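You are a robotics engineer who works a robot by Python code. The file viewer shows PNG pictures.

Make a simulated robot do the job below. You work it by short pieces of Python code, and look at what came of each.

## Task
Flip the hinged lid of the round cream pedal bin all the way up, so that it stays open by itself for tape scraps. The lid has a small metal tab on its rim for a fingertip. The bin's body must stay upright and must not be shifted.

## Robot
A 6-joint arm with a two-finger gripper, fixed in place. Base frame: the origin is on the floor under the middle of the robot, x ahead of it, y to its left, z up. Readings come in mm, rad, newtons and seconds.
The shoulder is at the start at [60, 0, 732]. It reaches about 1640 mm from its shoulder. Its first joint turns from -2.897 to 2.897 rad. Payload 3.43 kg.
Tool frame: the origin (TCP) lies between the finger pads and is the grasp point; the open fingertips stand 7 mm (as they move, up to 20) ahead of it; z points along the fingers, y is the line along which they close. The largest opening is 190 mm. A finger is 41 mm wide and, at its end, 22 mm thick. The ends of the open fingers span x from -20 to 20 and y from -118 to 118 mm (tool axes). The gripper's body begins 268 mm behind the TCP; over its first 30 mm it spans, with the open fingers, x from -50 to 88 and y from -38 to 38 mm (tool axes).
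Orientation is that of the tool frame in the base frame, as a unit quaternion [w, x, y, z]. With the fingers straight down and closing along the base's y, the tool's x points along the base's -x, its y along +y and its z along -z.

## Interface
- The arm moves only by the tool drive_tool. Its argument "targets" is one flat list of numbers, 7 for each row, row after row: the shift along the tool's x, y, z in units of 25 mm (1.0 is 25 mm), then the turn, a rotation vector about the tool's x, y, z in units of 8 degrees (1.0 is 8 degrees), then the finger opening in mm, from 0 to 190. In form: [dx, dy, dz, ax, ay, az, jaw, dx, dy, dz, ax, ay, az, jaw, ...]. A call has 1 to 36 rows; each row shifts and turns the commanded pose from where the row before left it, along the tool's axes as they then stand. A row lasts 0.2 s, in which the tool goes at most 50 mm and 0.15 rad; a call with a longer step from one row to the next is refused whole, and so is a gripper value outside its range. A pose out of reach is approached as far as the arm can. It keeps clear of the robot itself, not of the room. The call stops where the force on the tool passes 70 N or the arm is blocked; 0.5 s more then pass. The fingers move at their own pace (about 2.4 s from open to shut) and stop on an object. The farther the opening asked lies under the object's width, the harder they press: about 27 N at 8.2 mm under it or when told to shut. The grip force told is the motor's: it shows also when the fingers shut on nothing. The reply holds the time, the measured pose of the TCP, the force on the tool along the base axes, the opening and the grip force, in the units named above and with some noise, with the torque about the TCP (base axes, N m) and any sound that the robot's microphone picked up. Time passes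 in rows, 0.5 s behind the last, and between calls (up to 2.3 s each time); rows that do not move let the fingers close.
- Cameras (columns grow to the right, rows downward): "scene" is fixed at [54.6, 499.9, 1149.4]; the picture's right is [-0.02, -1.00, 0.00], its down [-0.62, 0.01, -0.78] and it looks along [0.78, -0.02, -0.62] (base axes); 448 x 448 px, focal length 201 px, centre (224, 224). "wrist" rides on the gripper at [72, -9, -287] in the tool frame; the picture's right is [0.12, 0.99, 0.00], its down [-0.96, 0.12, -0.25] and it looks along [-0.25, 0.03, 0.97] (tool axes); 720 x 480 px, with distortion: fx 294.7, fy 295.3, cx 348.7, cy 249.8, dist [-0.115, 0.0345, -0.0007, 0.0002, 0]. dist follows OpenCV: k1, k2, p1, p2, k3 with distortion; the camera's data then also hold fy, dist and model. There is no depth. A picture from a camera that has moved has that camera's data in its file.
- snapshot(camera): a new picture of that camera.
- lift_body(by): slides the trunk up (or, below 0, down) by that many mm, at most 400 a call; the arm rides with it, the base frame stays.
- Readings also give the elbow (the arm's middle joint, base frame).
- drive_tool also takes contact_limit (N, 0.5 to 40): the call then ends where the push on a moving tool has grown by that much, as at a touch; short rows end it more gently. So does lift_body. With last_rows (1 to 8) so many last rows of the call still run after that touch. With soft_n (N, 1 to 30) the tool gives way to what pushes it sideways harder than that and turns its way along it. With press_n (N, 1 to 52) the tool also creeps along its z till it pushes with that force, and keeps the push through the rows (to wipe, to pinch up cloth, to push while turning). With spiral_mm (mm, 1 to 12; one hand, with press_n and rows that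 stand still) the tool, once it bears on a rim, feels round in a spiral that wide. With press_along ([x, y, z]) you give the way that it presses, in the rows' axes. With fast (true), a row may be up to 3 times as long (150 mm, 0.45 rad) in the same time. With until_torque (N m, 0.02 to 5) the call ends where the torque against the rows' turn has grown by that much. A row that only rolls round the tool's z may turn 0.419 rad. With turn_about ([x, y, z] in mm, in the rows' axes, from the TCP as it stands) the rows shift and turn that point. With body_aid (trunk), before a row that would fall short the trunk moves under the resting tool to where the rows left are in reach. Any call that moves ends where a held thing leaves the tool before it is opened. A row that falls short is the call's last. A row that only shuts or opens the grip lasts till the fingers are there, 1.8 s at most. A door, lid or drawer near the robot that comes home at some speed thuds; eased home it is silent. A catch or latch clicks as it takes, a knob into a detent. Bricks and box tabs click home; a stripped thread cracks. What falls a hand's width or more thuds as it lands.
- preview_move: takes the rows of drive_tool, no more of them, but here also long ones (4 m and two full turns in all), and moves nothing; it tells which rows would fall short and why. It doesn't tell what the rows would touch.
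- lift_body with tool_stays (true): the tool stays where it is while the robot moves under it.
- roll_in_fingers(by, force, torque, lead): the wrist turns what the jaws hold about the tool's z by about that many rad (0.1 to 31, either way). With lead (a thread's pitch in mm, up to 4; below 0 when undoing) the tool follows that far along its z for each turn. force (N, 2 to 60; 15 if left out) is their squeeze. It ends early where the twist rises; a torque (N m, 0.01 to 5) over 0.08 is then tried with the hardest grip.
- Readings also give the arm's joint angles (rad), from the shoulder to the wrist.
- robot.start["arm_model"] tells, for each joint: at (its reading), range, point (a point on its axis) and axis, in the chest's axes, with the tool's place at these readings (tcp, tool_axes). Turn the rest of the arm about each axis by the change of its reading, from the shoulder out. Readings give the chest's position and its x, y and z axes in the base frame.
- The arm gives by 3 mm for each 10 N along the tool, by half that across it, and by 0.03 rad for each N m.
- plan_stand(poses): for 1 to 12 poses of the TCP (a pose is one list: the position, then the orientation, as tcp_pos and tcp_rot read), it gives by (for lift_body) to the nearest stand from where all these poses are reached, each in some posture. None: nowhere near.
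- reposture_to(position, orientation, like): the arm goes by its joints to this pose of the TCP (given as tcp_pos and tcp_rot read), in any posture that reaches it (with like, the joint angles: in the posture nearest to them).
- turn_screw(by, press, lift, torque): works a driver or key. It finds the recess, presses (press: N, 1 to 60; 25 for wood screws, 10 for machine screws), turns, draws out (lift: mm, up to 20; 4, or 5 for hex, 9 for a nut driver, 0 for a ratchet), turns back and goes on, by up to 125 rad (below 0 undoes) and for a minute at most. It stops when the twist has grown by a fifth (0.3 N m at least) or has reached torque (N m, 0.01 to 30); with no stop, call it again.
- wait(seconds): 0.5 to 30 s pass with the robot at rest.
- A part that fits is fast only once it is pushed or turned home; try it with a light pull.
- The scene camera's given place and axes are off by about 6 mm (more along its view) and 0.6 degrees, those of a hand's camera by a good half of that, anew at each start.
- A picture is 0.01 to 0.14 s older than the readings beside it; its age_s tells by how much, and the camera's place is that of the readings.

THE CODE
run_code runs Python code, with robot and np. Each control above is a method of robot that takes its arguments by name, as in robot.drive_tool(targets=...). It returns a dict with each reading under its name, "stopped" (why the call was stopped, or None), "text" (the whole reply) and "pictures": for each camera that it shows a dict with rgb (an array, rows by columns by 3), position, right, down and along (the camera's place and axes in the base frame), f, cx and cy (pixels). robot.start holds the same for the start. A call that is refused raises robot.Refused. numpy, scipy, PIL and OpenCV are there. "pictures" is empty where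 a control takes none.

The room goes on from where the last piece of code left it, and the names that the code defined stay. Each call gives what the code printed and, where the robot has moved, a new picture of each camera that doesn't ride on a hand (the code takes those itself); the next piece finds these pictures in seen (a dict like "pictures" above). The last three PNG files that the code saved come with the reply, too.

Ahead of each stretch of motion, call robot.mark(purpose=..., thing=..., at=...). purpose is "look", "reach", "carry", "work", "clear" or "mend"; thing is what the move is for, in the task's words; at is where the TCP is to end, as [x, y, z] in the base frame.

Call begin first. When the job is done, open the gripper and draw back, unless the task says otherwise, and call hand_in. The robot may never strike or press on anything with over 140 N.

Request:
begin()

```text
The code runs in /workdir/runs/start0.
time: 0.0
tcp_pos: [641.2, 164.1, 783.9]
tcp_rot: [-0.001, 0.0, 1.0, 0.0]
wrist_force: [-0.2, 0.6, 0.0]
ft_torque: [-0.01, 0.0, -0.01]
grip_width: 189.6
grip_force: 0.0
joint angles: [-0.276, 0.134, 0.0, 1.986, 0.0, 1.021, 0.276]
elbow: [196.6, 40.4, 1423.8]
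trunk travel left (down, up): [-107.0, 133.0]
chest position: [-0.8, 0.8, 731.8]
chest axes: [[1.0, 0.0002, -0.0001], [-0.0002, 1.0, -0.0001], [0.0001, 0.0001, 1.0]]
at 0 s; pictures: scene
```

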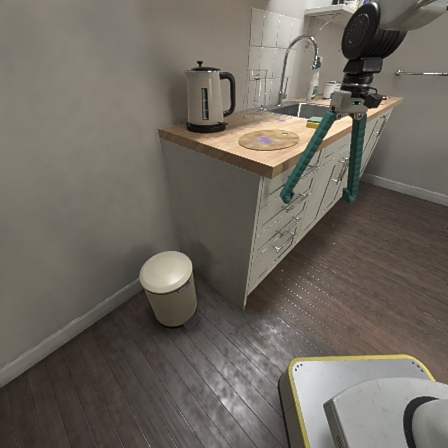

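```python
from PIL import Image
import cv2
print(robot.start.keys())
print(robot.start['arm_model'])
s=robot.snapshot(camera='scene'); w=robot.snapshot(camera='wrist')
print(s['text']); print(w['text'])
S=s['pictures']['scene']; W=w['pictures']['wrist']
print({k:v for k,v in S.items() if k!='rgb'}); print({k:v for k,v in W.items() if k!='rgb'})
Image.fromarray(W['rgb']).save('w0.png')
Image.fromarray(S['rgb']).crop((120,235,220,345)).resize((900,990),Image.BICUBIC).save('s0z.png')
Image.fromarray(S['rgb']).resize((1120,1120),Image.BICUBIC).save('s0.png')
```

```text
dict_keys(['stopped', 'text', 'time', 'tcp_pos', 'tcp_rot', 'wrist_force', 'ft_torque', 'grip_width', 'grip_force', 'joint angles', 'elbow', 'trunk travel left (down, up)', 'chest position', 'chest axes', 'pictures', 'arm_model'])
{'at': [-0.27541, 0.13439, 0.0, 1.98618, 0.0, 1.02084, 0.27524], 'range': [[-2.86234, 2.86234], [-1.46608, 2.05949], [0.0, 0.0], [0.03491, 2.56563], [-2.86234, 2.86234], [-2.00713, 2.00713], [-3.00197, 3.00197]], 'point': [[60.0, -0.1, -214.3], [60.0, -0.1, 0.1], [87.3, 7.6, 210.5], [196.6, 38.5, 694.9], [355.1, 83.3, 649.8], [640.9, 164.1, 467.8], [641.0, 164.1, 397.8]], 'axis': [[0.0001, 0.0001, -1.0], [-0.272, 0.9623, 0.0001], [0.0, 0.0, 0.0], [-0.272, 0.9623, 0.0001], [0.8205, 0.2319, -0.5225], [-0.272, 0.9623, 0.0001], [0.0001, 0.0001, -1.0]], 'slides': [False, False, False, False, False, False, False], 'tcp': [641.0, 164.1, 52.8], 'tool_axes': [[-1.0, -0.0002, -0.0001], [-0.0002, 1.0, 0.0001], [0.0001, 0.0001, -1.0]]}
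taken
taken
{'position': array([  54.6,  499.9, 1149.4]), 'right': array([-0.0226, -0.9997,  0.    ]), 'down': array([-0.6223,  0.0141, -0.7826]), 'along': array([ 0.7824, -0.0177, -0.6225]), 'f': 201.3, 'cx': 224.0, 'cy': 224.0, 'age_s': 0.069}
{'position': array([ 568.2,  155.6, 1070.5]), 'right': array([-1.199e-01,  9.928e-01,  4.000e-04]), 'down': array([0.9622, 0.116 , 0.2466]), 'along': array([ 0.2448,  0.03  , -0.9691]), 'f': 294.7, 'cx': 348.7, 'cy': 249.8, 'fy': 295.3, 'dist': array([-0.115 ,  0.0345, -0.0007,  0.0002,  0.    ]), 'model': 'radial', 'age_s': 0.022}
at 0 s; pictures: w0.png, s0z.png, s0.png
```

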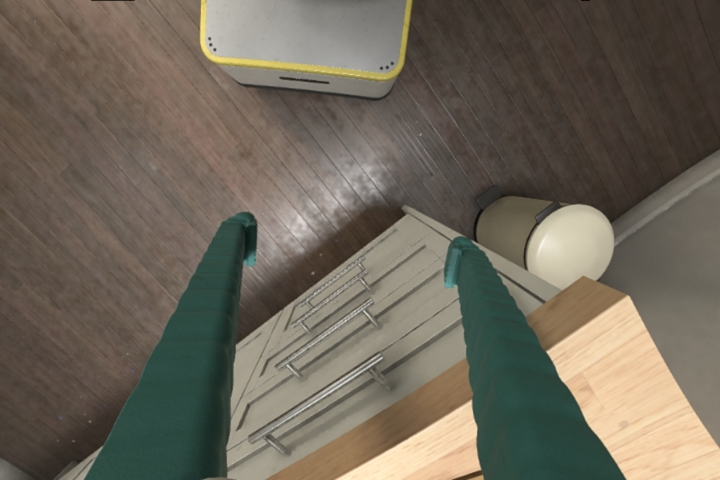

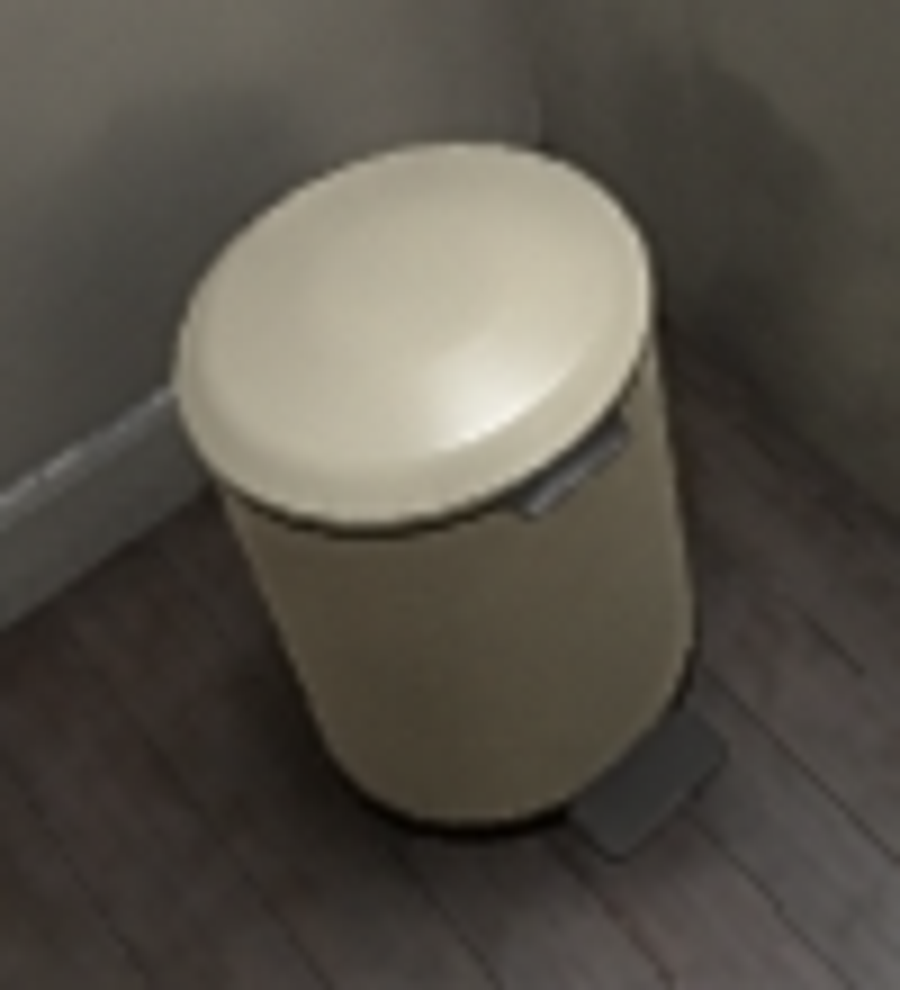

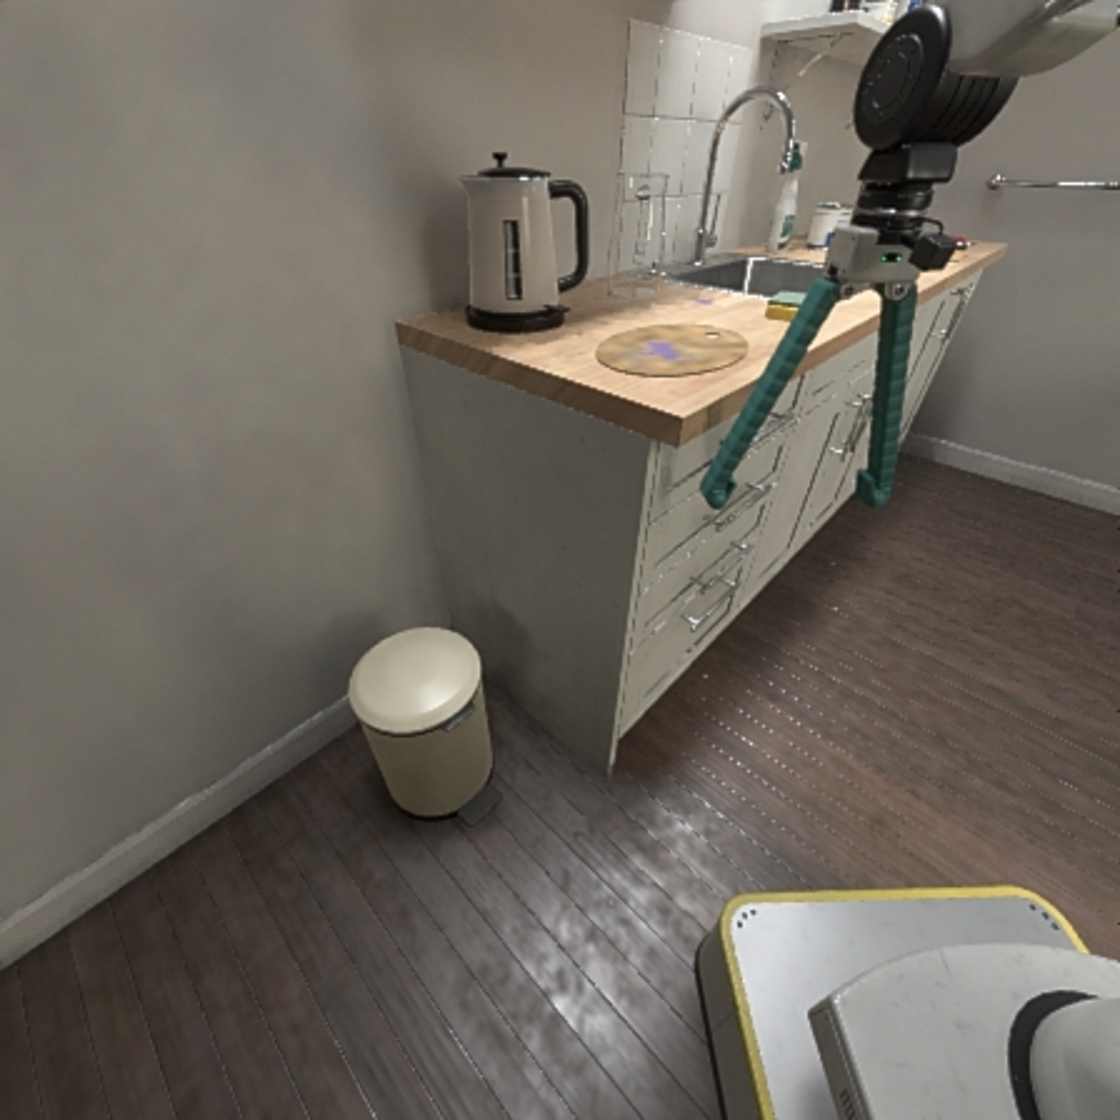

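```python
def avg(cam,n=8):
    ps=[robot.snapshot(camera=cam)['pictures'][cam] for i in range(n)]
    P=dict(ps[-1]); P['rgb']=np.mean([p['rgb'].astype(float) for p in ps],0).clip(0,255).astype(np.uint8)
    for k in ['position','right','down','along']: P[k]=np.mean([p[k] for p in ps],0)
    return P
S0=avg('scene'); W0=avg('wrist')
from PIL import ImageDraw
def zoom(P,box,k,name,gamma=1.0,grid=10,pts=None):
    a=(255*(P['rgb']/255.)**gamma).astype(np.uint8)
    im=Image.fromarray(a).crop(box).resize(((box[2]-box[0])*k,(box[3]-box[1])*k),Image.BICUBIC)
    d=ImageDraw.Draw(im)
    if grid:
        for x in range((box[0]//grid+1)*grid,box[2],grid):
            X=(x-box[0]+.5)*k; d.line([X,0,X,8],fill='yellow'); d.text((X+2,8),str(x),fill='yellow')
        for y in range((box[1]//grid+1)*grid,box[3],grid):
            Y=(y-box[1]+.5)*k; d.line([0,Y,8,Y],fill='yellow'); d.text((10,Y-5),str(y),fill='yellow')
    if pts is not None:
        for u,v in pts:
            X=(u-box[0]+.5)*k;Y=(v-box[1]+.5)*k; d.ellipse([X-1.5,Y-1.5,X+1.5,Y+1.5],fill='red')
    im.save(name)
def ray(P,u,v):
    if 'dist' in P:
        K=np.array([[P['f'],0,P['cx']],[0,P['fy'],P['cy']],[0,0,1]])
        x,y=cv2.undistortPointsIter(np.array([[[u,v]]],float),K,np.array(P['dist']),None,None,(3,100,1e-9))[0,0]
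    else: x,y=(u-P['cx'])/P['f'],(v-P['cy'])/P['f']
    d=P['right']*x+P['down']*y+P['along']
    return np.array(P['position']),d/np.linalg.norm(d)
def proj(P,X):
    X=np.atleast_2d(X)-P['position']
    c=np.stack([X@P['right'],X@P['down'],X@P['along']],1)
    if 'dist' in P:
        K=np.array([[P['f'],0,P['cx']],[0,P['fy'],P['cy']],[0,0,1]])
        return cv2.projectPoints(c,np.zeros(3),np.zeros(3),K,np.array(P['dist']))[0][:,0]
    return c[:,:2]/c[:,2:]*P['f']+[P['cx'],P['cy']]
def tri(*rs):
    A=np.zeros((3,3));b=np.zeros(3)
    for o,d in rs:
        M=np.eye(3)-np.outer(d,d);A+=M;b+=M@o
    X=np.linalg.solve(A,b)
    return X,[round(np.linalg.norm(np.cross(X-o,d)),1) for o,d in rs]
def onz(P,u,v,z):
    o,d=ray(P,u,v); return o+d*(z-o[2])/d[2]
zoom(W0,(465,175,630,300),7,'w0z.png',0.7)
zoom(S0,(125,240,215,340),10,'s0z.png',0.7)
```

```text
at 0 s; pictures: w0z.png, s0z.png
```

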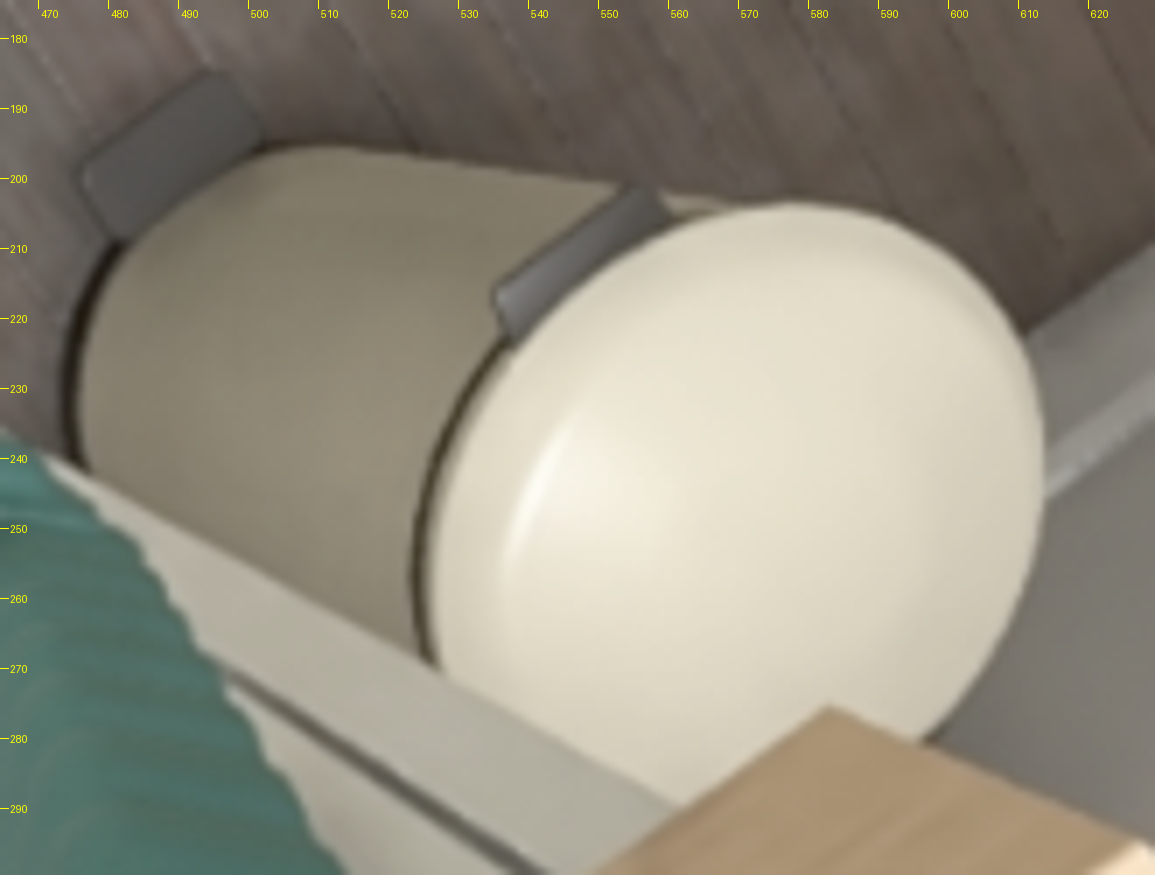

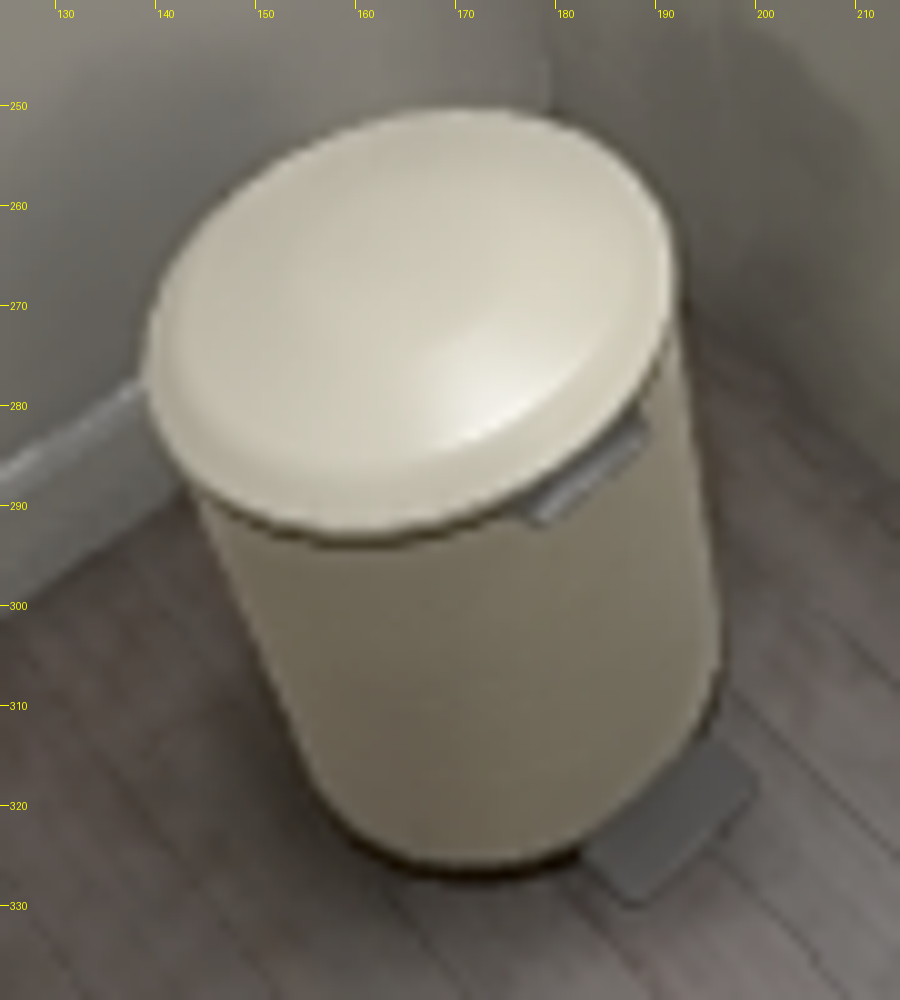

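```python
for n,a,b in [('tabR',(535.3,216.5),(189.5,283.5)),('tabL',(555.5,200),(178.3,292)),('pedR',(475.7,199.5),(200.5,317.7)),('pedL',(495.5,184),(187.8,330.2)),('ctop',(628,294),(272.5,167)),('cbot',(583,275.5),(271.5,178)),('cabfoot',(403,207),(243.5,311))]:
    print(n,tri(ray(W0,*a),ray(S0,*b)))
from scipy.optimize import least_squares
sp=[(138.8,276),(140.5,267.8),(146,260.5),(155,254.3),(163,251.2),(171,250.3),(180,251.8),(187,256),(191,262),(191.8,269),(189,277.5),(183,284.3),(175,289.3),(167,291.8),(159,292.4),(150,290.3),(143,286),(140,281)]
wp=[(526,262),(525.7,253),(527.5,242),(532,231),(538.5,223.5),(548,213.7),(560,206.5),(570,203.8),(580,203.3),(592,206),(603,212.7),(611,223),(613.8,236),(613,250),(608,265),(600,276.5)]
def res(p):
    return [np.linalg.norm(onz(P,u,v,p[2])[:2]-p[:2])-p[3] for P,ps in[(S0,sp),(W0,wp)] for u,v in ps]
r=least_squares(res,[750,750,300,120]);print(r.x,np.round(r.fun,1))
for u,v in [(0,387),(70,336),(140,290),(243.5,311),(215,290),(195,274)]: print((u,v),onz(S0,u,v,0))
for u,v in [(158,129),(272.5,167),(402,97)]: print((u,v),onz(S0,u,v,850))
for u,v in [(160,325),(172,327.7),(182,325.3),(196.5,309)]: print((u,v),onz(S0,u,v,0))
```

```text
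tabR (array([608.19592345, 642.07161482, 358.32550208]), [np.float64(5.1), np.float64(5.1)])
tabL (array([560.84236188, 684.17829496, 362.96210912]), [np.float64(6.8), np.float64(6.8)])
pedR (array([596.51456981, 610.41420521,  59.04301578]), [np.float64(7.6), np.float64(7.6)])
pedL (array([534.22244309, 673.01981914,  53.39169763]), [np.float64(7.7), np.float64(7.7)])
ctop (array([617.51390049, 343.56631417, 910.79840499]), [np.float64(2.0), np.float64(2.0)])
cbot (array([617.72391925, 340.91756545, 875.5421802 ]), [np.float64(2.3), np.float64(2.3)])
cabfoot (array([657.74862214, 367.58889797,  10.10657945]), [np.float64(4.7), np.float64(4.7)])
[689.17439282 762.7862595  363.26153633 128.61470411] [ 2.6  6.2  6.9  6.2  6.5  3.9 -0.4 -4.9 -7.8 -9.  -7.6 -6.9 -6.  -5.7
 -5.2 -4.9 -1.6 -0.2 -1.4  1.7  5.3  8.   5.6  7.4  7.9  6.7  5.5  4.
  2.7  1.5 -3.1 -6.2 -7.8 -9.9]
(0, 387) [ 332.43363323 1512.00746913    0.        ]
(70, 336) [ 547.26021014 1320.11946566    0.        ]
(140, 290) [ 823.13882521 1028.23687828    0.        ]
(243.5, 311) [666.25874486 370.15583733   0.        ]
(215, 290) [812.12942398 541.24137334   0.        ]
(195, 274) [942.56881212 682.56687257   0.        ]
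(158, 129) [1335.96614196  858.72757111  850.        ]
(272.5, 167) [766.44343609 303.81907287 850.        ]
(402, 97) [ 2740.36287125 -1617.46590708   850.        ]
(160, 325) [595.0758913  847.73667662   0.        ]
(172, 327.7) [578.6809132 777.6042112   0.       ]
(182, 325.3) [590.61344869 723.79887535   0.        ]
(196.5, 309) [685.07123239 650.4562843    0.        ]
at 0 s; pictures: none, as the robot has not moved
```

```python
zoom(S0,(265,70,385,215),8,'f1.png',0.6)
zoom(W0,(200,195,290,300),9,'f2.png',0.6)
zoom(W0,(425,220,515,325),9,'f3.png',0.6)
```

```text
at 0 s; pictures: f1.png, f2.png, f3.png
```

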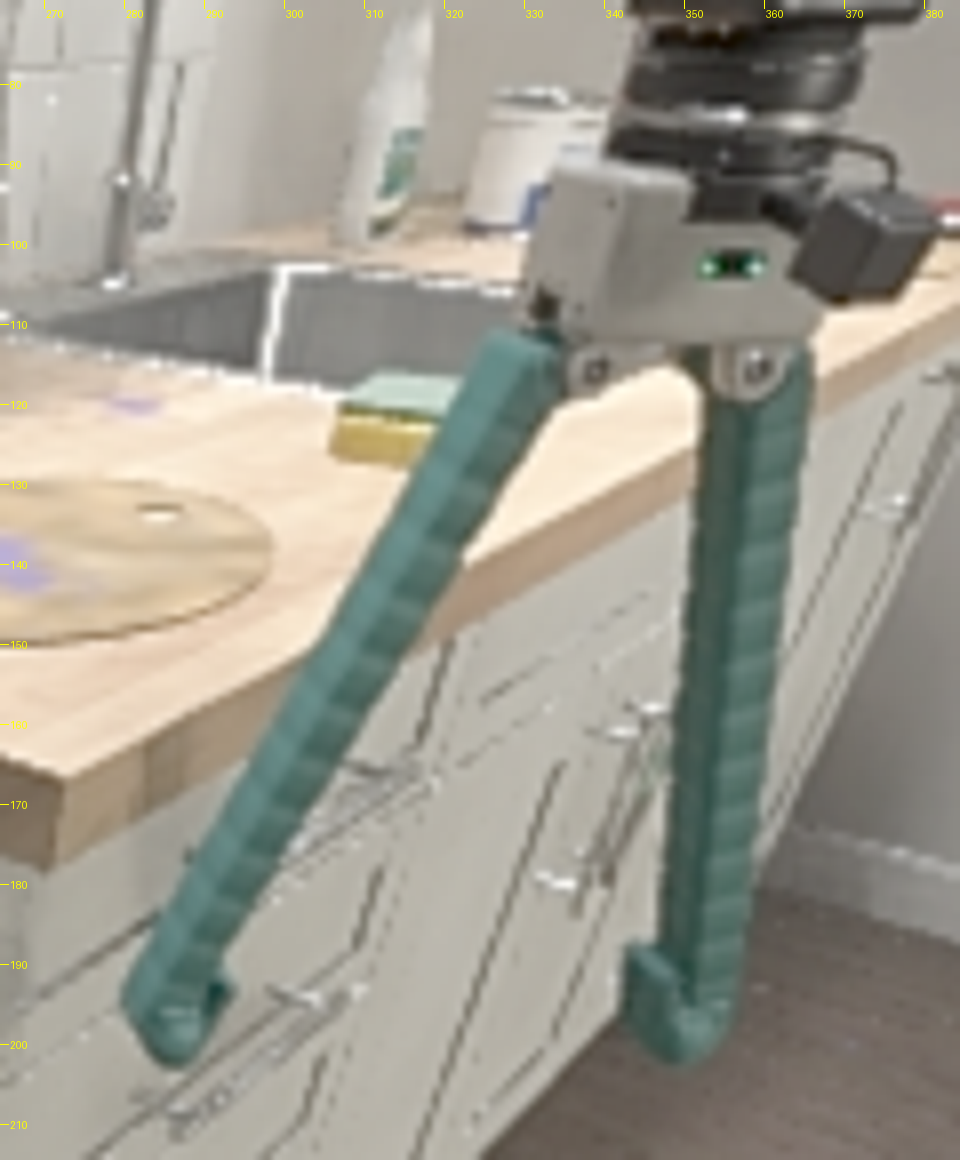

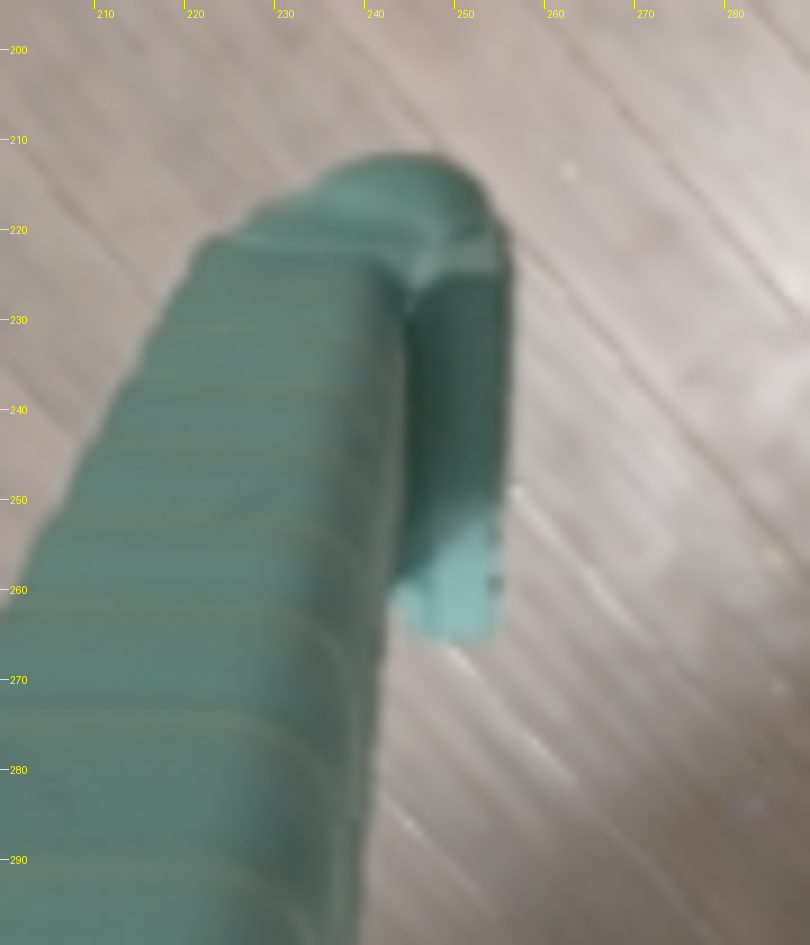

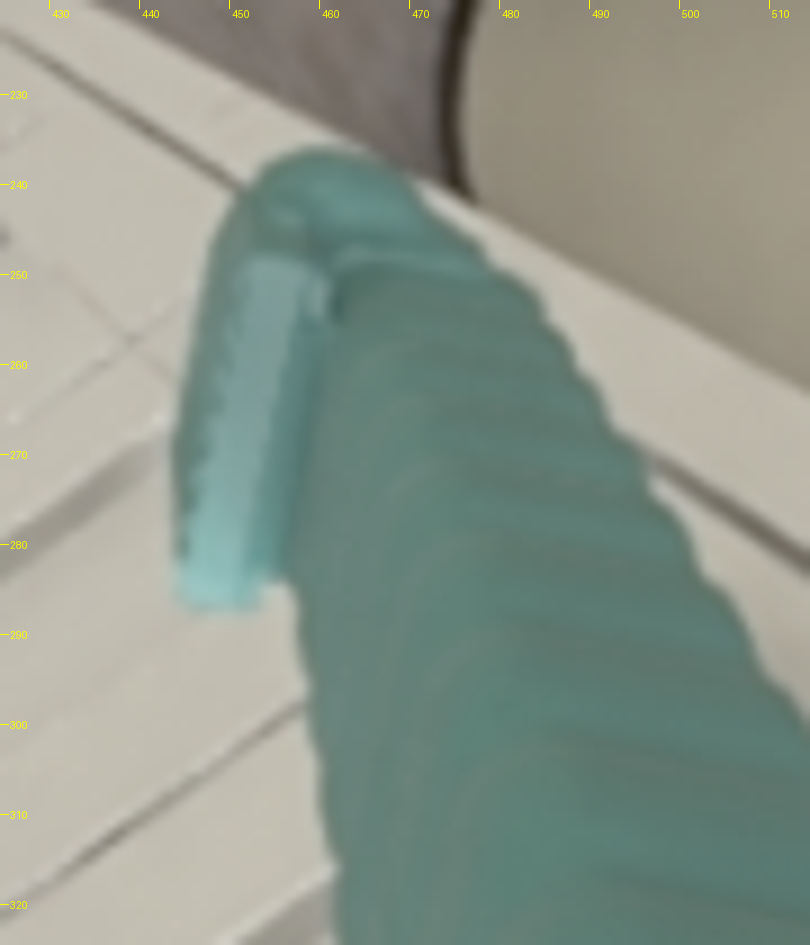

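```python
from scipy.spatial.transform import Rotation as Rot, Slerp
AM=robot.start['arm_model']
q_at=np.array(AM['at']);PT=np.array(AM['point']);AX=np.array(AM['axis']);RG=np.array(AM['range'])
def fk(q,zc=731.8):
    R=np.eye(3);t=np.zeros(3);pts=[]
    for i in range(7):
        pts.append(R@PT[i]+t)
        if i==2: continue
        Ri=Rot.from_rotvec(AX[i]/np.linalg.norm(AX[i])*(q[i]-q_at[i])).as_matrix()
        t=R@(PT[i]-Ri@PT[i])+t;R=R@Ri
    off=np.array([0,0,zc])
    return R@np.array(AM['tcp'])+t+off,R@np.array(AM['tool_axes']).T,np.array(pts)+off
idx=[0,1,3,4,5,6]
def ik(p,R,q0,zc=731.8):
    def f(x):
        q=np.zeros(7);q[idx]=x;a,b,_=fk(q,zc)
        return np.r_[(a-p)/300,Rot.from_matrix(b@R.T).as_rotvec()]
    r=least_squares(f,np.array(q0)[idx]);q=np.zeros(7);q[idx]=r.x
    return q,r.cost
def ori(yaw,pitch):
    y,p=np.radians([yaw,pitch])
    z=np.array([np.cos(y)*np.cos(p),np.sin(y)*np.cos(p),-np.sin(p)]);yy=np.array([-np.sin(y),np.cos(y),0])
    return np.stack([np.cross(yy,z),yy,z],1)
def quat(R): return list(np.roll(Rot.from_matrix(R).as_quat(),1))
np.set_printoptions(precision=2,suppress=True)
n=np.array([.702,.712,0]);tab=np.array([585,663,360.])
for zc in [732,800,860]:
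  for back,pitch in [(5,15),(5,20),(5,25),(5,30),(40,20),(40,30),(80,35),(100,45)]:
    p=tab-n*back-[0,0,28];q,c=ik(p,ori(45.4,pitch),[-.9,1,2.3,0,-1,0],zc)
    print(zc,back,pitch,q,'OK' if np.all((q>=RG[:,0])&(q<=RG[:,1])) else 'no',fk(q,zc)[2][[3,5]].round().tolist())
for u,v,a,b in [(293,360,398,76),(410,355,208,58)]: print(tri(ray(S0,u,v),ray(W0,a,b)))
```

```text
Traceback (most recent call last):
  File "code5", line 30, in <module>
    p=tab-n*back-[0,0,28];q,c=ik(p,ori(45.4,pitch),[-.9,1,2.3,0,-1,0],zc)
                              ~~^^^^^^^^^^^^^^^^^^^^^^^^^^^^^^^^^^^^^^^^^
  File "code5", line 19, in ik
    r=least_squares(f,np.array(q0)[idx]);q=np.zeros(7);q[idx]=r.x
                      ~~~~~~~~~~~~^^^^^
IndexError: index 6 is out of bounds for axis 0 with size 6
at 0 s; pictures: none, as the robot has not moved
```

```python
for zc in [732,800,860]:
  for back,pitch in [(5,15),(5,20),(5,25),(5,30),(40,20),(40,30),(80,35),(100,45)]:
    p=tab-n*back-[0,0,28];q,c=ik(p,ori(45.4,pitch),[-.9,1,0,2.3,0,-1,0],zc)
    print(zc,back,pitch,q,'OK' if np.all((q>=RG[:,0])&(q<=RG[:,1])) else 'no',fk(q,zc)[2][[3,5]].round().tolist())
for u,v,a,b in [(293,360,398,76),(410,355,208,58)]: print(tri(ray(S0,u,v),ray(W0,a,b)))
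```

```text
732 5 15 [-1.    1.28  0.    2.46  0.21 -1.89  0.12] OK [[433.0, 582.0, 891.0], [300.0, 374.0, 439.0]]
732 5 20 [-1.    1.21  0.    2.47  0.19 -1.75  0.11] OK [[429.0, 569.0, 937.0], [308.0, 382.0, 474.0]]
732 5 25 [-0.99  1.14  0.    2.48  0.18 -1.61  0.09] OK [[424.0, 554.0, 984.0], [317.0, 392.0, 507.0]]
732 5 30 [-0.98  1.07  0.    2.48  0.17 -1.45  0.08] OK [[417.0, 536.0, 1029.0], [329.0, 404.0, 539.0]]
732 40 20 [-1.01  1.24  0.    2.53  0.21 -1.84  0.13] OK [[423.0, 581.0, 915.0], [283.0, 357.0, 474.0]]
732 40 30 [-1.    1.1   0.    2.54  0.18 -1.53  0.1 ] OK [[413.0, 547.0, 1013.0], [305.0, 379.0, 539.0]]
732 80 35 [-1.01  1.05  0.    2.6   0.18 -1.46  0.1 ] no [[401.0, 540.0, 1041.0], [290.0, 364.0, 570.0]]
732 100 45 [-0.99  0.92  0.    2.58  0.16 -1.14  0.08] no [[383.0, 497.0, 1122.0], [309.0, 383.0, 625.0]]
800 5 15 [-1.    1.39  0.    2.38  0.21 -1.92  0.13] OK [[440.0, 593.0, 884.0], [300.0, 374.0, 439.0]]
800 5 20 [-1.    1.32  0.    2.4   0.2  -1.79  0.11] OK [[440.0, 585.0, 928.0], [308.0, 382.0, 474.0]]
800 5 25 [-0.99  1.26  0.    2.42  0.18 -1.66  0.1 ] OK [[438.0, 575.0, 973.0], [317.0, 392.0, 507.0]]
800 5 30 [-0.98  1.19  0.    2.42  0.16 -1.51  0.09] OK [[434.0, 561.0, 1018.0], [329.0, 404.0, 539.0]]
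800 40 20 [-1.01  1.35  0.    2.46  0.22 -1.88  0.14] OK [[432.0, 595.0, 905.0], [283.0, 357.0, 474.0]]
800 40 30 [-1.    1.22  0.    2.48  0.18 -1.59  0.11] OK [[429.0, 572.0, 1000.0], [305.0, 379.0, 539.0]]
800 80 35 [-1.01  1.18  0.    2.54  0.18 -1.53  0.12] OK [[419.0, 569.0, 1024.0], [290.0, 364.0, 570.0]]
800 100 45 [-0.99  1.06  0.    2.54  0.15 -1.24  0.09] OK [[408.0, 536.0, 1106.0], [309.0, 383.0, 625.0]]
860 5 15 [-1.    1.47  0.    2.3   0.21 -1.93  0.13] OK [[443.0, 597.0, 881.0], [300.0, 374.0, 439.0]]
860 5 20 [-1.    1.41  0.    2.33  0.2  -1.81  0.12] OK [[444.0, 593.0, 923.0], [308.0, 382.0, 474.0]]
860 5 25 [-0.99  1.35  0.    2.35  0.18 -1.69  0.11] OK [[445.0, 586.0, 966.0], [317.0, 392.0, 507.0]]
860 5 30 [-0.98  1.29  0.    2.36  0.16 -1.55  0.09] OK [[444.0, 577.0, 1010.0], [329.0, 404.0, 539.0]]
860 40 20 [-1.01  1.45  0.    2.38  0.22 -1.89  0.15] OK [[435.0, 600.0, 901.0], [283.0, 357.0, 474.0]]
860 40 30 [-1.    1.32  0.    2.42  0.18 -1.63  0.11] OK [[438.0, 585.0, 991.0], [305.0, 379.0, 539.0]]
860 80 35 [-1.01  1.29  0.    2.48  0.18 -1.58  0.13] OK [[430.0, 585.0, 1013.0], [290.0, 364.0, 570.0]]
860 100 45 [-0.99  1.17  0.    2.49  0.15 -1.3   0.1 ] OK [[425.0, 561.0, 1094.0], [309.0, 383.0, 625.0]]
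(array([316.25, 243.99, 303.06]), [np.float64(2.4), np.float64(2.4)])
(array([ 324.09, -219.3 ,  287.7 ]), [np.float64(8.0), np.float64(8.0)])
at 0 s; pictures: none, as the robot has not moved
```

```python
from scipy.interpolate import CubicSpline
def pose(r): return np.array(r['tcp_pos'],float),Rot.from_quat(np.roll(r['tcp_rot'],-1)).as_matrix()
def rows(p,R,path):
    out=[]
    for p2,R2,j in path:
        out+=list(R.T@(p2-p)/25)+list(np.degrees(Rot.from_matrix(R.T@R2).as_rotvec())/8)+[j]
        p,R=p2,R2
    return [float(x) for x in out]
def bez(C,s):
    C=[np.array(c,float) for c in C]
    while len(C)>1: C=[a+(b-a)*s for a,b in zip(C[:-1],C[1:])]
    return C[0]
def ease(N,a=0.2):
    t=(np.arange(N)+.5)/N;v=np.minimum(1,np.minimum(t,1-t)/a);return np.cumsum(v)/v.sum()
p0,R0=pose(robot.start)
C=[[641,164,784,0,90],[450,170,790,15,90],[430,420,740,38,82],[515,580,540,45.4,62]]
path=[];q=q_at
for s in ease(22):
    b=bez(C,s);path.append((b[:3],ori(b[3],b[4]),float(max(70,190-240*s))))
    q,c=ik(b[:3],path[-1][1],q);J=fk(q)[2]
    seg=[b[:3]+(J[5]-b[:3])*k for k in np.linspace(0,1,30)]
    dmin=min(np.linalg.norm(x-[618,343,np.clip(x[2],875,910)]) for x in seg)
    print(b.round(),q,round(dmin),J[3].round(),J[5].round())
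T=rows(p0,R0,path);A=np.array(T).reshape(-1,7);print(np.linalg.norm(A[:,:3],axis=1).max()*25,np.linalg.norm(A[:,3:6],axis=1).max()*8)
ext=path+[(tab-45*n+[0,0,20],ori(45.4,32),0),(tab-42*n+[0,0,-25],ori(45.4,20),0),(tab-12*n+[0,0,-25],ori(45.4,20),0),(tab+100*n+[0,0,180],ori(45.4,20),0),(tab+290*n+[0,0,230],ori(45.4,20),0)]
print(robot.preview_move(targets=rows(p0,R0,ext))['text'])
```

```text
[637. 164. 784.   0.  90.] [-0.28  0.13  0.    1.99 -0.    1.02  0.27] 180 [ 194.   38. 1427.] [ 637.  164. 1199.]
[627. 165. 784.   1.  90.] [-0.28  0.12  0.    2.01 -0.    1.01  0.26] 178 [ 184.   36. 1429.] [ 626.  165. 1199.]
[609. 167. 784.   3.  90.] [-0.3   0.1   0.    2.04 -0.    1.01  0.25] 176 [ 170.   33. 1432.] [ 609.  167. 1199.]
[587. 173. 784.   5.  90.] [-0.32  0.07  0.    2.07 -0.    1.    0.23] 173 [ 151.   30. 1435.] [ 585.  173. 1199.]
[562. 184. 782.   8.  89.] [-0.35  0.04  0.    2.11 -0.    0.98  0.22] 169 [ 131.   26. 1437.] [ 558.  184. 1197.]
[540. 199. 779.  11.  89.] [-0.4   0.02  0.    2.14 -0.01  0.96  0.21] 165 [ 114.   23. 1439.] [ 532.  197. 1194.]
[521. 217. 774.  14.  88.] [-0.44 -0.    0.    2.17 -0.01  0.94  0.21] 162 [ 102.   20. 1439.] [ 508.  214. 1189.]
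[505. 238. 768.  17.  87.] [-0.5  -0.01  0.    2.2  -0.01  0.91  0.22] 159 [  95.   19. 1440.] [ 486.  232. 1183.]
[492. 261. 760.  20.  86.] [-0.55 -0.01  0.    2.22 -0.02  0.87  0.22] 157 [  92.   20. 1440.] [ 466.  252. 1174.]
[482. 287. 751.  23.  85.] [-0.61 -0.01  0.    2.24 -0.03  0.83  0.23] 158 [  93.   23. 1440.] [ 448.  273. 1164.]
[474. 314. 739.  26.  84.] [-0.67  0.    0.    2.26 -0.04  0.77  0.25] 160 [  97.   30. 1439.] [ 432.  294. 1152.]
[470. 343. 726.  28.  82.] [-0.72  0.02  0.    2.27 -0.05  0.71  0.26] 166 [ 105.   40. 1438.] [ 418.  315. 1137.]
[467. 373. 710.  31.  80.] [-0.77  0.04  0.    2.29 -0.06  0.64  0.28] 174 [ 116.   54. 1437.] [ 406.  336. 1119.]
[468. 404. 692.  34.  78.] [-0.81  0.07  0.    2.3  -0.09  0.56  0.29] 185 [ 128.   73. 1434.] [ 396.  356. 1098.]
[470. 436. 672.  36.  76.] [-0.85  0.11  0.    2.31 -0.12  0.48  0.32] 197 [ 143.   95. 1430.] [ 388.  375. 1075.]
[475. 467. 650.  39.  73.] [-0.88  0.16  0.    2.33 -0.16  0.38  0.35] 210 [ 159.  121. 1423.] [ 382.  393. 1047.]
[483. 498. 625.  41.  71.] [-0.91  0.21  0.    2.34 -0.25  0.27  0.42] 222 [ 178.  151. 1415.] [ 379.  408. 1016.]
[492. 528. 597.  43.  68.] [-0.93  0.27  0.    2.36 -0.46  0.15  0.62] 234 [ 199.  185. 1402.] [377. 422. 981.]
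[501. 551. 573.  44.  65.] [-0.94  0.32  0.    2.37 -1.14  0.08  1.29] 242 [ 218.  214. 1389.] [377. 431. 950.]
[509. 567. 555.  45.  64.] [-0.94  0.36  0.    2.37 -2.16  0.09  2.31] 247 [ 232.  237. 1378.] [377. 437. 927.]
[513. 577. 544.  45.  62.] [-0.95  0.38  0.    2.38 -2.51  0.12  2.65] 250 [ 241.  251. 1370.] [378. 440. 912.]
[515. 580. 540.  45.  62.] [-0.95  0.39  0.    2.38 -2.58  0.14  2.72] 250 [ 244.  256. 1367.] [378. 441. 906.]
42.04322837588742 3.440250274489675
would fall short: row 23, 24, 25, 26, 27 (row 23: joint 4, 6 at its end (1 is at the shoulder); short by 130.0 mm and 0.401 rad; another posture of the arm reaches the last pose; with body_aid the robot looks for a place from which the rows are in reach)
at 0 s; pictures: scene
```

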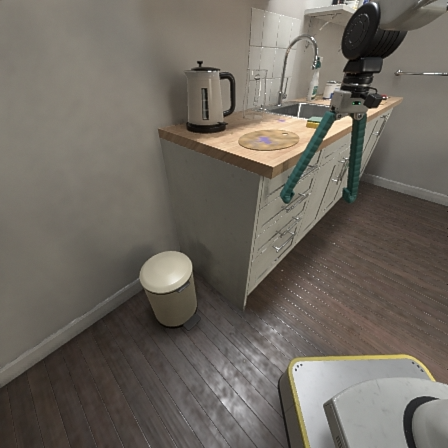

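```python
def inplane(p,pitch,q7,q0):
    def f(x):
        q=np.array([x[0],x[1],0,x[2],0,x[3],q7]);a,R,_=fk(q)
        return np.r_[(a-p)/300,x[1]+x[2]+x[3]-np.pi/2-np.radians(pitch)]
    x=least_squares(f,np.array(q0)[[0,1,3,5]]).x
    return np.array([x[0],x[1],0,x[2],0,x[3],q7])
C=[[641,164,784,.275,90],[450,170,790,.2,90],[410,440,750,.05,80],[515,605,470,0,52]]
path=[];q=q_at
for s in ease(22):
    b=bez(C,s);q=inplane(b[:3],b[4],b[3],q);p,R,J=fk(q)
    path.append((p,R,float(max(70,190-240*s))))
    seg=[b[:3]+(J[5]-b[:3])*k for k in np.linspace(0,1,30)]
    dmin=min(np.linalg.norm(x-[618,343,np.clip(x[2],875,910)]) for x in seg)
    print(b.round(),q,round(dmin),J[3].round(),J[5].round())
T=rows(p0,R0,path);A=np.array(T).reshape(-1,7);print(np.linalg.norm(A[:,:3],axis=1).max()*25,np.linalg.norm(A[:,3:6],axis=1).max()*8)
ext=path+[(tab-45*n+[0,0,20],ori(45.4,32),0),(tab-42*n+[0,0,-25],ori(45.4,20),0),(tab-12*n+[0,0,-25],ori(45.4,20),0),(tab+100*n+[0,0,180],ori(45.4,20),0),(tab+290*n+[0,0,230],ori(45.4,20),0)]
print(robot.preview_move(targets=rows(p0,R0,ext))['text'])
for p,R,j in ext[22:]:
    q,c=ik(p,R,q);print(q)
```

```text
[637. 164. 784.   0.  90.] [-0.28  0.13  0.    1.99  0.    1.02  0.27] 180 [ 194.   38. 1427.] [ 637.  164. 1199.]
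[627. 165. 784.   0.  90.] [-0.28  0.12  0.    2.01  0.    1.01  0.27] 178 [ 184.   36. 1429.] [ 626.  165. 1199.]
[609. 168. 785.   0.  90.] [-0.3   0.09  0.    2.04  0.    1.01  0.26] 176 [ 169.   33. 1432.] [ 609.  167. 1200.]
[587. 174. 784.   0.  90.] [-0.32  0.07  0.    2.07  0.    1.    0.25] 172 [ 150.   30. 1435.] [ 584.  173. 1199.]
[561. 186. 783.   0.  89.] [-0.35  0.04  0.    2.11  0.    0.98  0.23] 168 [ 129.   25. 1437.] [ 556.  184. 1198.]
[538. 201. 779.   0.  89.] [-0.4   0.01  0.    2.15  0.    0.96  0.22] 165 [ 111.   21. 1439.] [ 528.  197. 1194.]
[518. 221. 775.   0.  88.] [-0.45 -0.01  0.    2.18  0.    0.93  0.2 ] 162 [  98.   18. 1440.] [ 502.  213. 1189.]
[501. 243. 768.   0.  86.] [-0.5  -0.02  0.    2.21  0.    0.89  0.18] 160 [  89.   16. 1440.] [ 478.  231. 1182.]
[487. 268. 759.   0.  85.] [-0.56 -0.03  0.    2.24  0.    0.84  0.16] 161 [  84.   15. 1440.] [ 456.  249. 1173.]
[475. 295. 748.   0.  83.] [-0.62 -0.02  0.    2.26  0.    0.79  0.15] 163 [  85.   18. 1440.] [ 437.  268. 1160.]
[467. 325. 734.   0.  82.] [-0.67 -0.01  0.    2.29  0.    0.72  0.13] 169 [  90.   24. 1440.] [ 419.  287. 1145.]
[461. 356. 718.   0.  79.] [-0.73  0.01  0.    2.31  0.    0.64  0.11] 177 [  99.   34. 1439.] [ 404.  305. 1126.]
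[459. 388. 698.   0.  77.] [-0.77  0.03  0.    2.34  0.    0.54  0.09] 188 [ 111.   50. 1437.] [ 391.  322. 1102.]
[459. 421. 676.   0.  74.] [-0.81  0.07  0.    2.37  0.    0.43  0.08] 200 [ 127.   71. 1434.] [ 380.  338. 1075.]
[462. 454. 650.   0.  71.] [-0.85  0.12  0.    2.39  0.    0.3   0.06] 212 [ 147.   99. 1429.] [ 372.  353. 1042.]
[467. 487. 620.   0.  68.] [-0.87  0.18  0.    2.42  0.    0.15  0.04] 224 [ 171.  133. 1419.] [ 366.  366. 1004.]
[476. 519. 587.   0.  64.] [-0.9   0.26  0.    2.45  0.   -0.02  0.03] 236 [ 200.  176. 1404.] [362. 378. 960.]
[487. 551. 549.   0.  60.] [-0.91  0.35  0.    2.48  0.   -0.21  0.02] 248 [ 235.  226. 1381.] [360. 388. 909.]
[498. 575. 516.   0.  57.] [-0.92  0.43  0.    2.49  0.   -0.37  0.01] 258 [ 266.  271. 1354.] [360. 394. 863.]
[507. 592. 491.   0.  54.] [-0.92  0.5   0.    2.5   0.   -0.49  0.  ] 266 [ 291.  306. 1329.] [361. 398. 827.]
[513. 602. 475.   0.  53.] [-0.93  0.55  0.    2.51  0.   -0.57  0.  ] 272 [ 306.  327. 1311.] [361. 400. 805.]
[515. 605. 470.   0.  52.] [-0.93  0.56  0.    2.51  0.   -0.59  0.  ] 274 [ 311.  334. 1305.] [361. 401. 797.]
50.357399262124815 4.634876629976936
would fall short: row 23, 24, 25 (row 23: joint 3 at its end (1 is at the shoulder); short by 55.0 mm and 0.209 rad; another posture of the arm reaches the last pose; with body_aid the robot looks for a place from which the rows are in reach)
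[-1.    0.98  0.    2.57  0.17 -1.41  0.08]
[-1.01  1.24  0.    2.54  0.22 -1.84  0.14]
[-1.    1.21  0.    2.49  0.2  -1.77  0.11]
[-0.96  0.79  0.    2.4   0.16 -1.27  0.01]
[-0.92  0.78  0.    2.02  0.15 -0.89 -0.05]
at 0 s; pictures: scene
```

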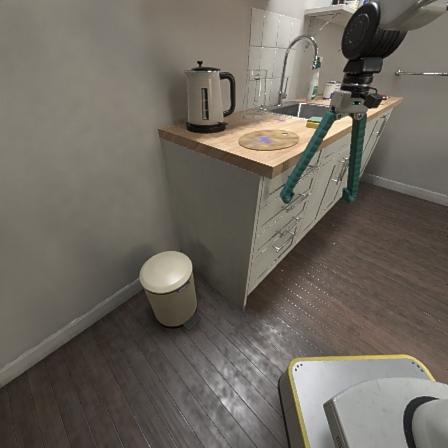

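```python
for back,dz,yaw,pitch in [(12,-25,45.4,20),(42,-25,45.4,20),(12,-25,45.4,25),(12,-25,45.4,30),(12,-25,35,20),(42,-25,35,20),(-30,-25,45.4,20)]:
    P=tab-back*n+[0,0,dz]
    print(back,dz,yaw,pitch,robot.preview_move(targets=rows(p0,R0,path+[(tab+60*n+[0,0,20],ori(45.4,35),0),(P,ori(yaw,pitch),0)]))['text'])
print(robot.plan_stand(poses=[[float(x) for x in list(p)+quat(R)] for p,R,j in ext[21:]])['text'])
```

```text
12 -25 45.4 20 every row is in reach
42 -25 45.4 20 every row is in reach
12 -25 45.4 25 every row is in reach
12 -25 45.4 30 every row is in reach
12 -25 35 20 every row is in reach
42 -25 35 20 every row is in reach
-30 -25 45.4 20 every row is in reach
by: 100.0
at 0 s; pictures: scene
```

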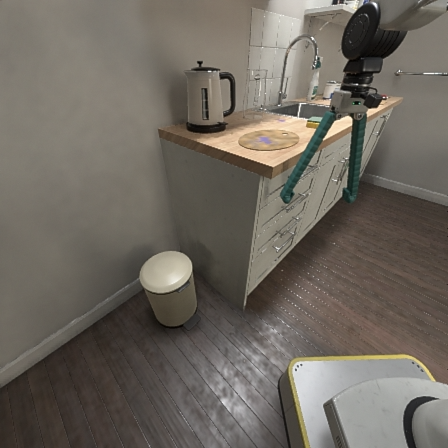

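```python
C=[[641,164,784,.275,90],[450,170,790,.2,90],[410,440,750,.05,80],[512,600,485,0,52]]
path=[];q=q_at
for s in ease(25):
    b=bez(C,s);q=inplane(b[:3],b[4],b[3],q);p,R,J=fk(q)
    path.append((p,R,float(max(100,190-260*s))))
T=rows(p0,R0,path)
pv=robot.preview_move(targets=T)['text'];print(pv,q)
if 'every row' in pv:
    robot.mark(purpose='reach',thing="metal tab on the pedal bin's lid",at=[float(x) for x in path[-1][0]])
    r=robot.drive_tool(targets=T);print(r['text'])
    pc,Rc=path[-1][:2]
    W1=avg('wrist');S1=avg('scene')
    zoom(W1,(0,0,720,480),2,'w1.png',0.8,50)
```

```text
every row is in reach [-0.93  0.53  0.    2.51  0.   -0.57  0.  ]
time: 5.5
tcp_pos: [511.2, 600.9, 486.7]
tcp_rot: [0.292, -0.422, 0.846, 0.143]
wrist_force: [0.1, -0.6, -0.3]
ft_torque: [0.01, -0.02, 0.0]
grip_width: 100.4
grip_force: 0.1
joint angles: [-0.93, 0.531, 0.0, 2.517, 0.012, -0.569, -0.01]
elbow: [298.9, 321.1, 1316.4]
joints allow a turn about the tool's z of: [2.967, -2.967]
trunk travel left (down, up): [-107.0, 133.0]
chest position: [-0.8, 0.9, 731.8]
chest axes: [[1.0, 0.0, 0.0], [0.0, 1.0, -0.0003], [0.0, 0.0003, 1.0]]
at 6 s; pictures: scene, w1.png
```

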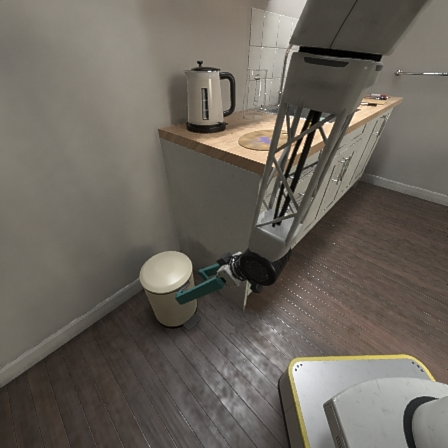

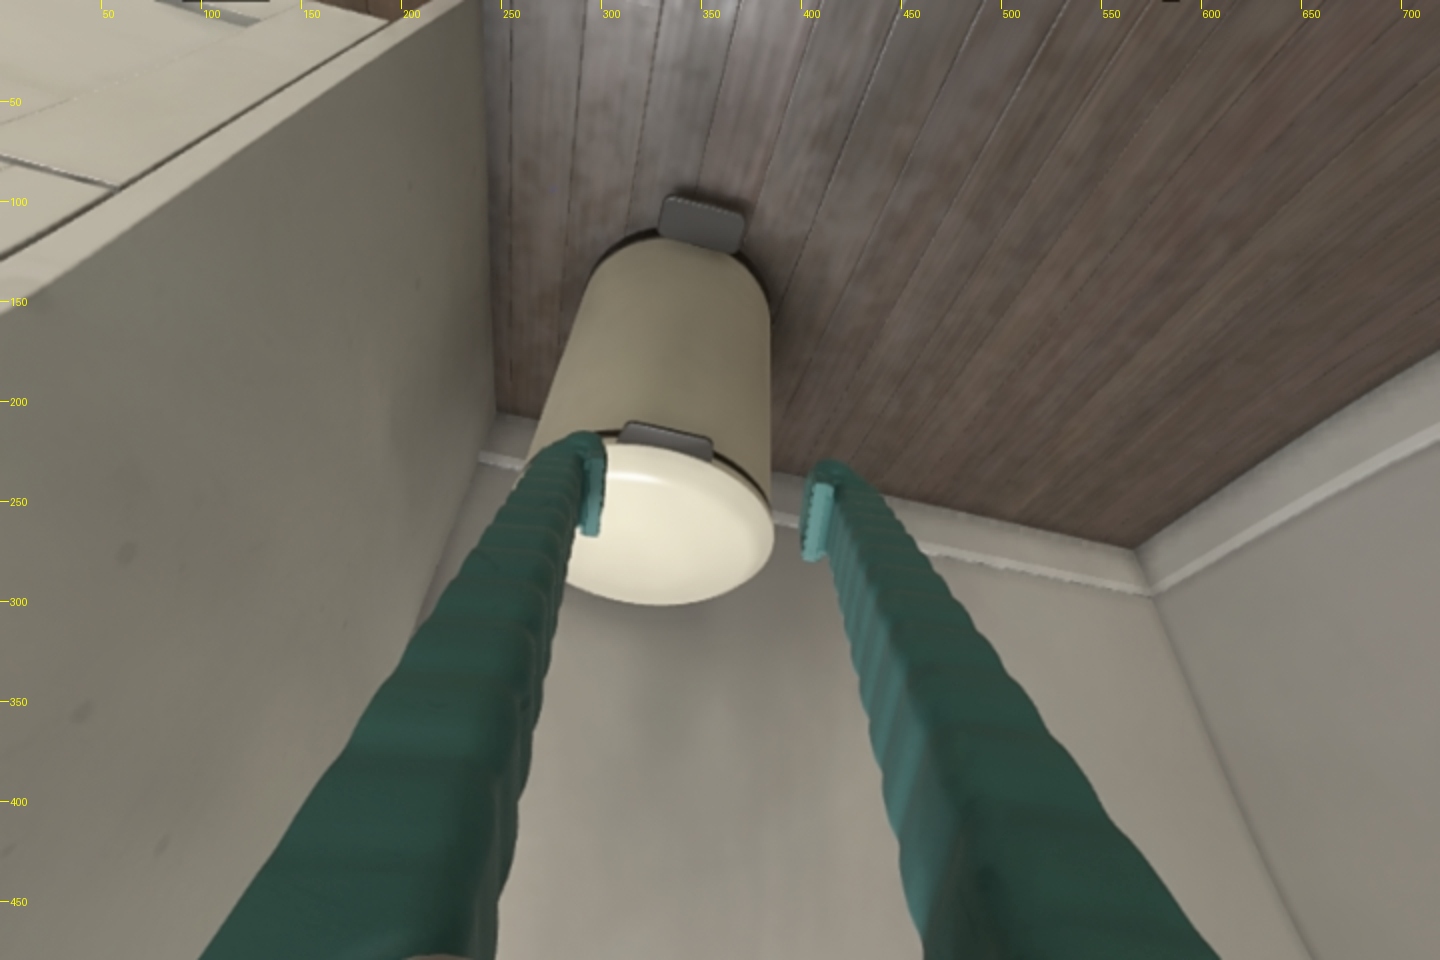

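```python
zoom(W1,(255,190,395,310),8,'w1z.png',0.8)
zoom(W1,(280,85,395,175),9,'w1y.png',0.6)
zoom(S1,(160,245,270,320),10,'s1z.png',0.7)
```

```text
at 6 s; pictures: w1z.png, w1y.png, s1z.png
```

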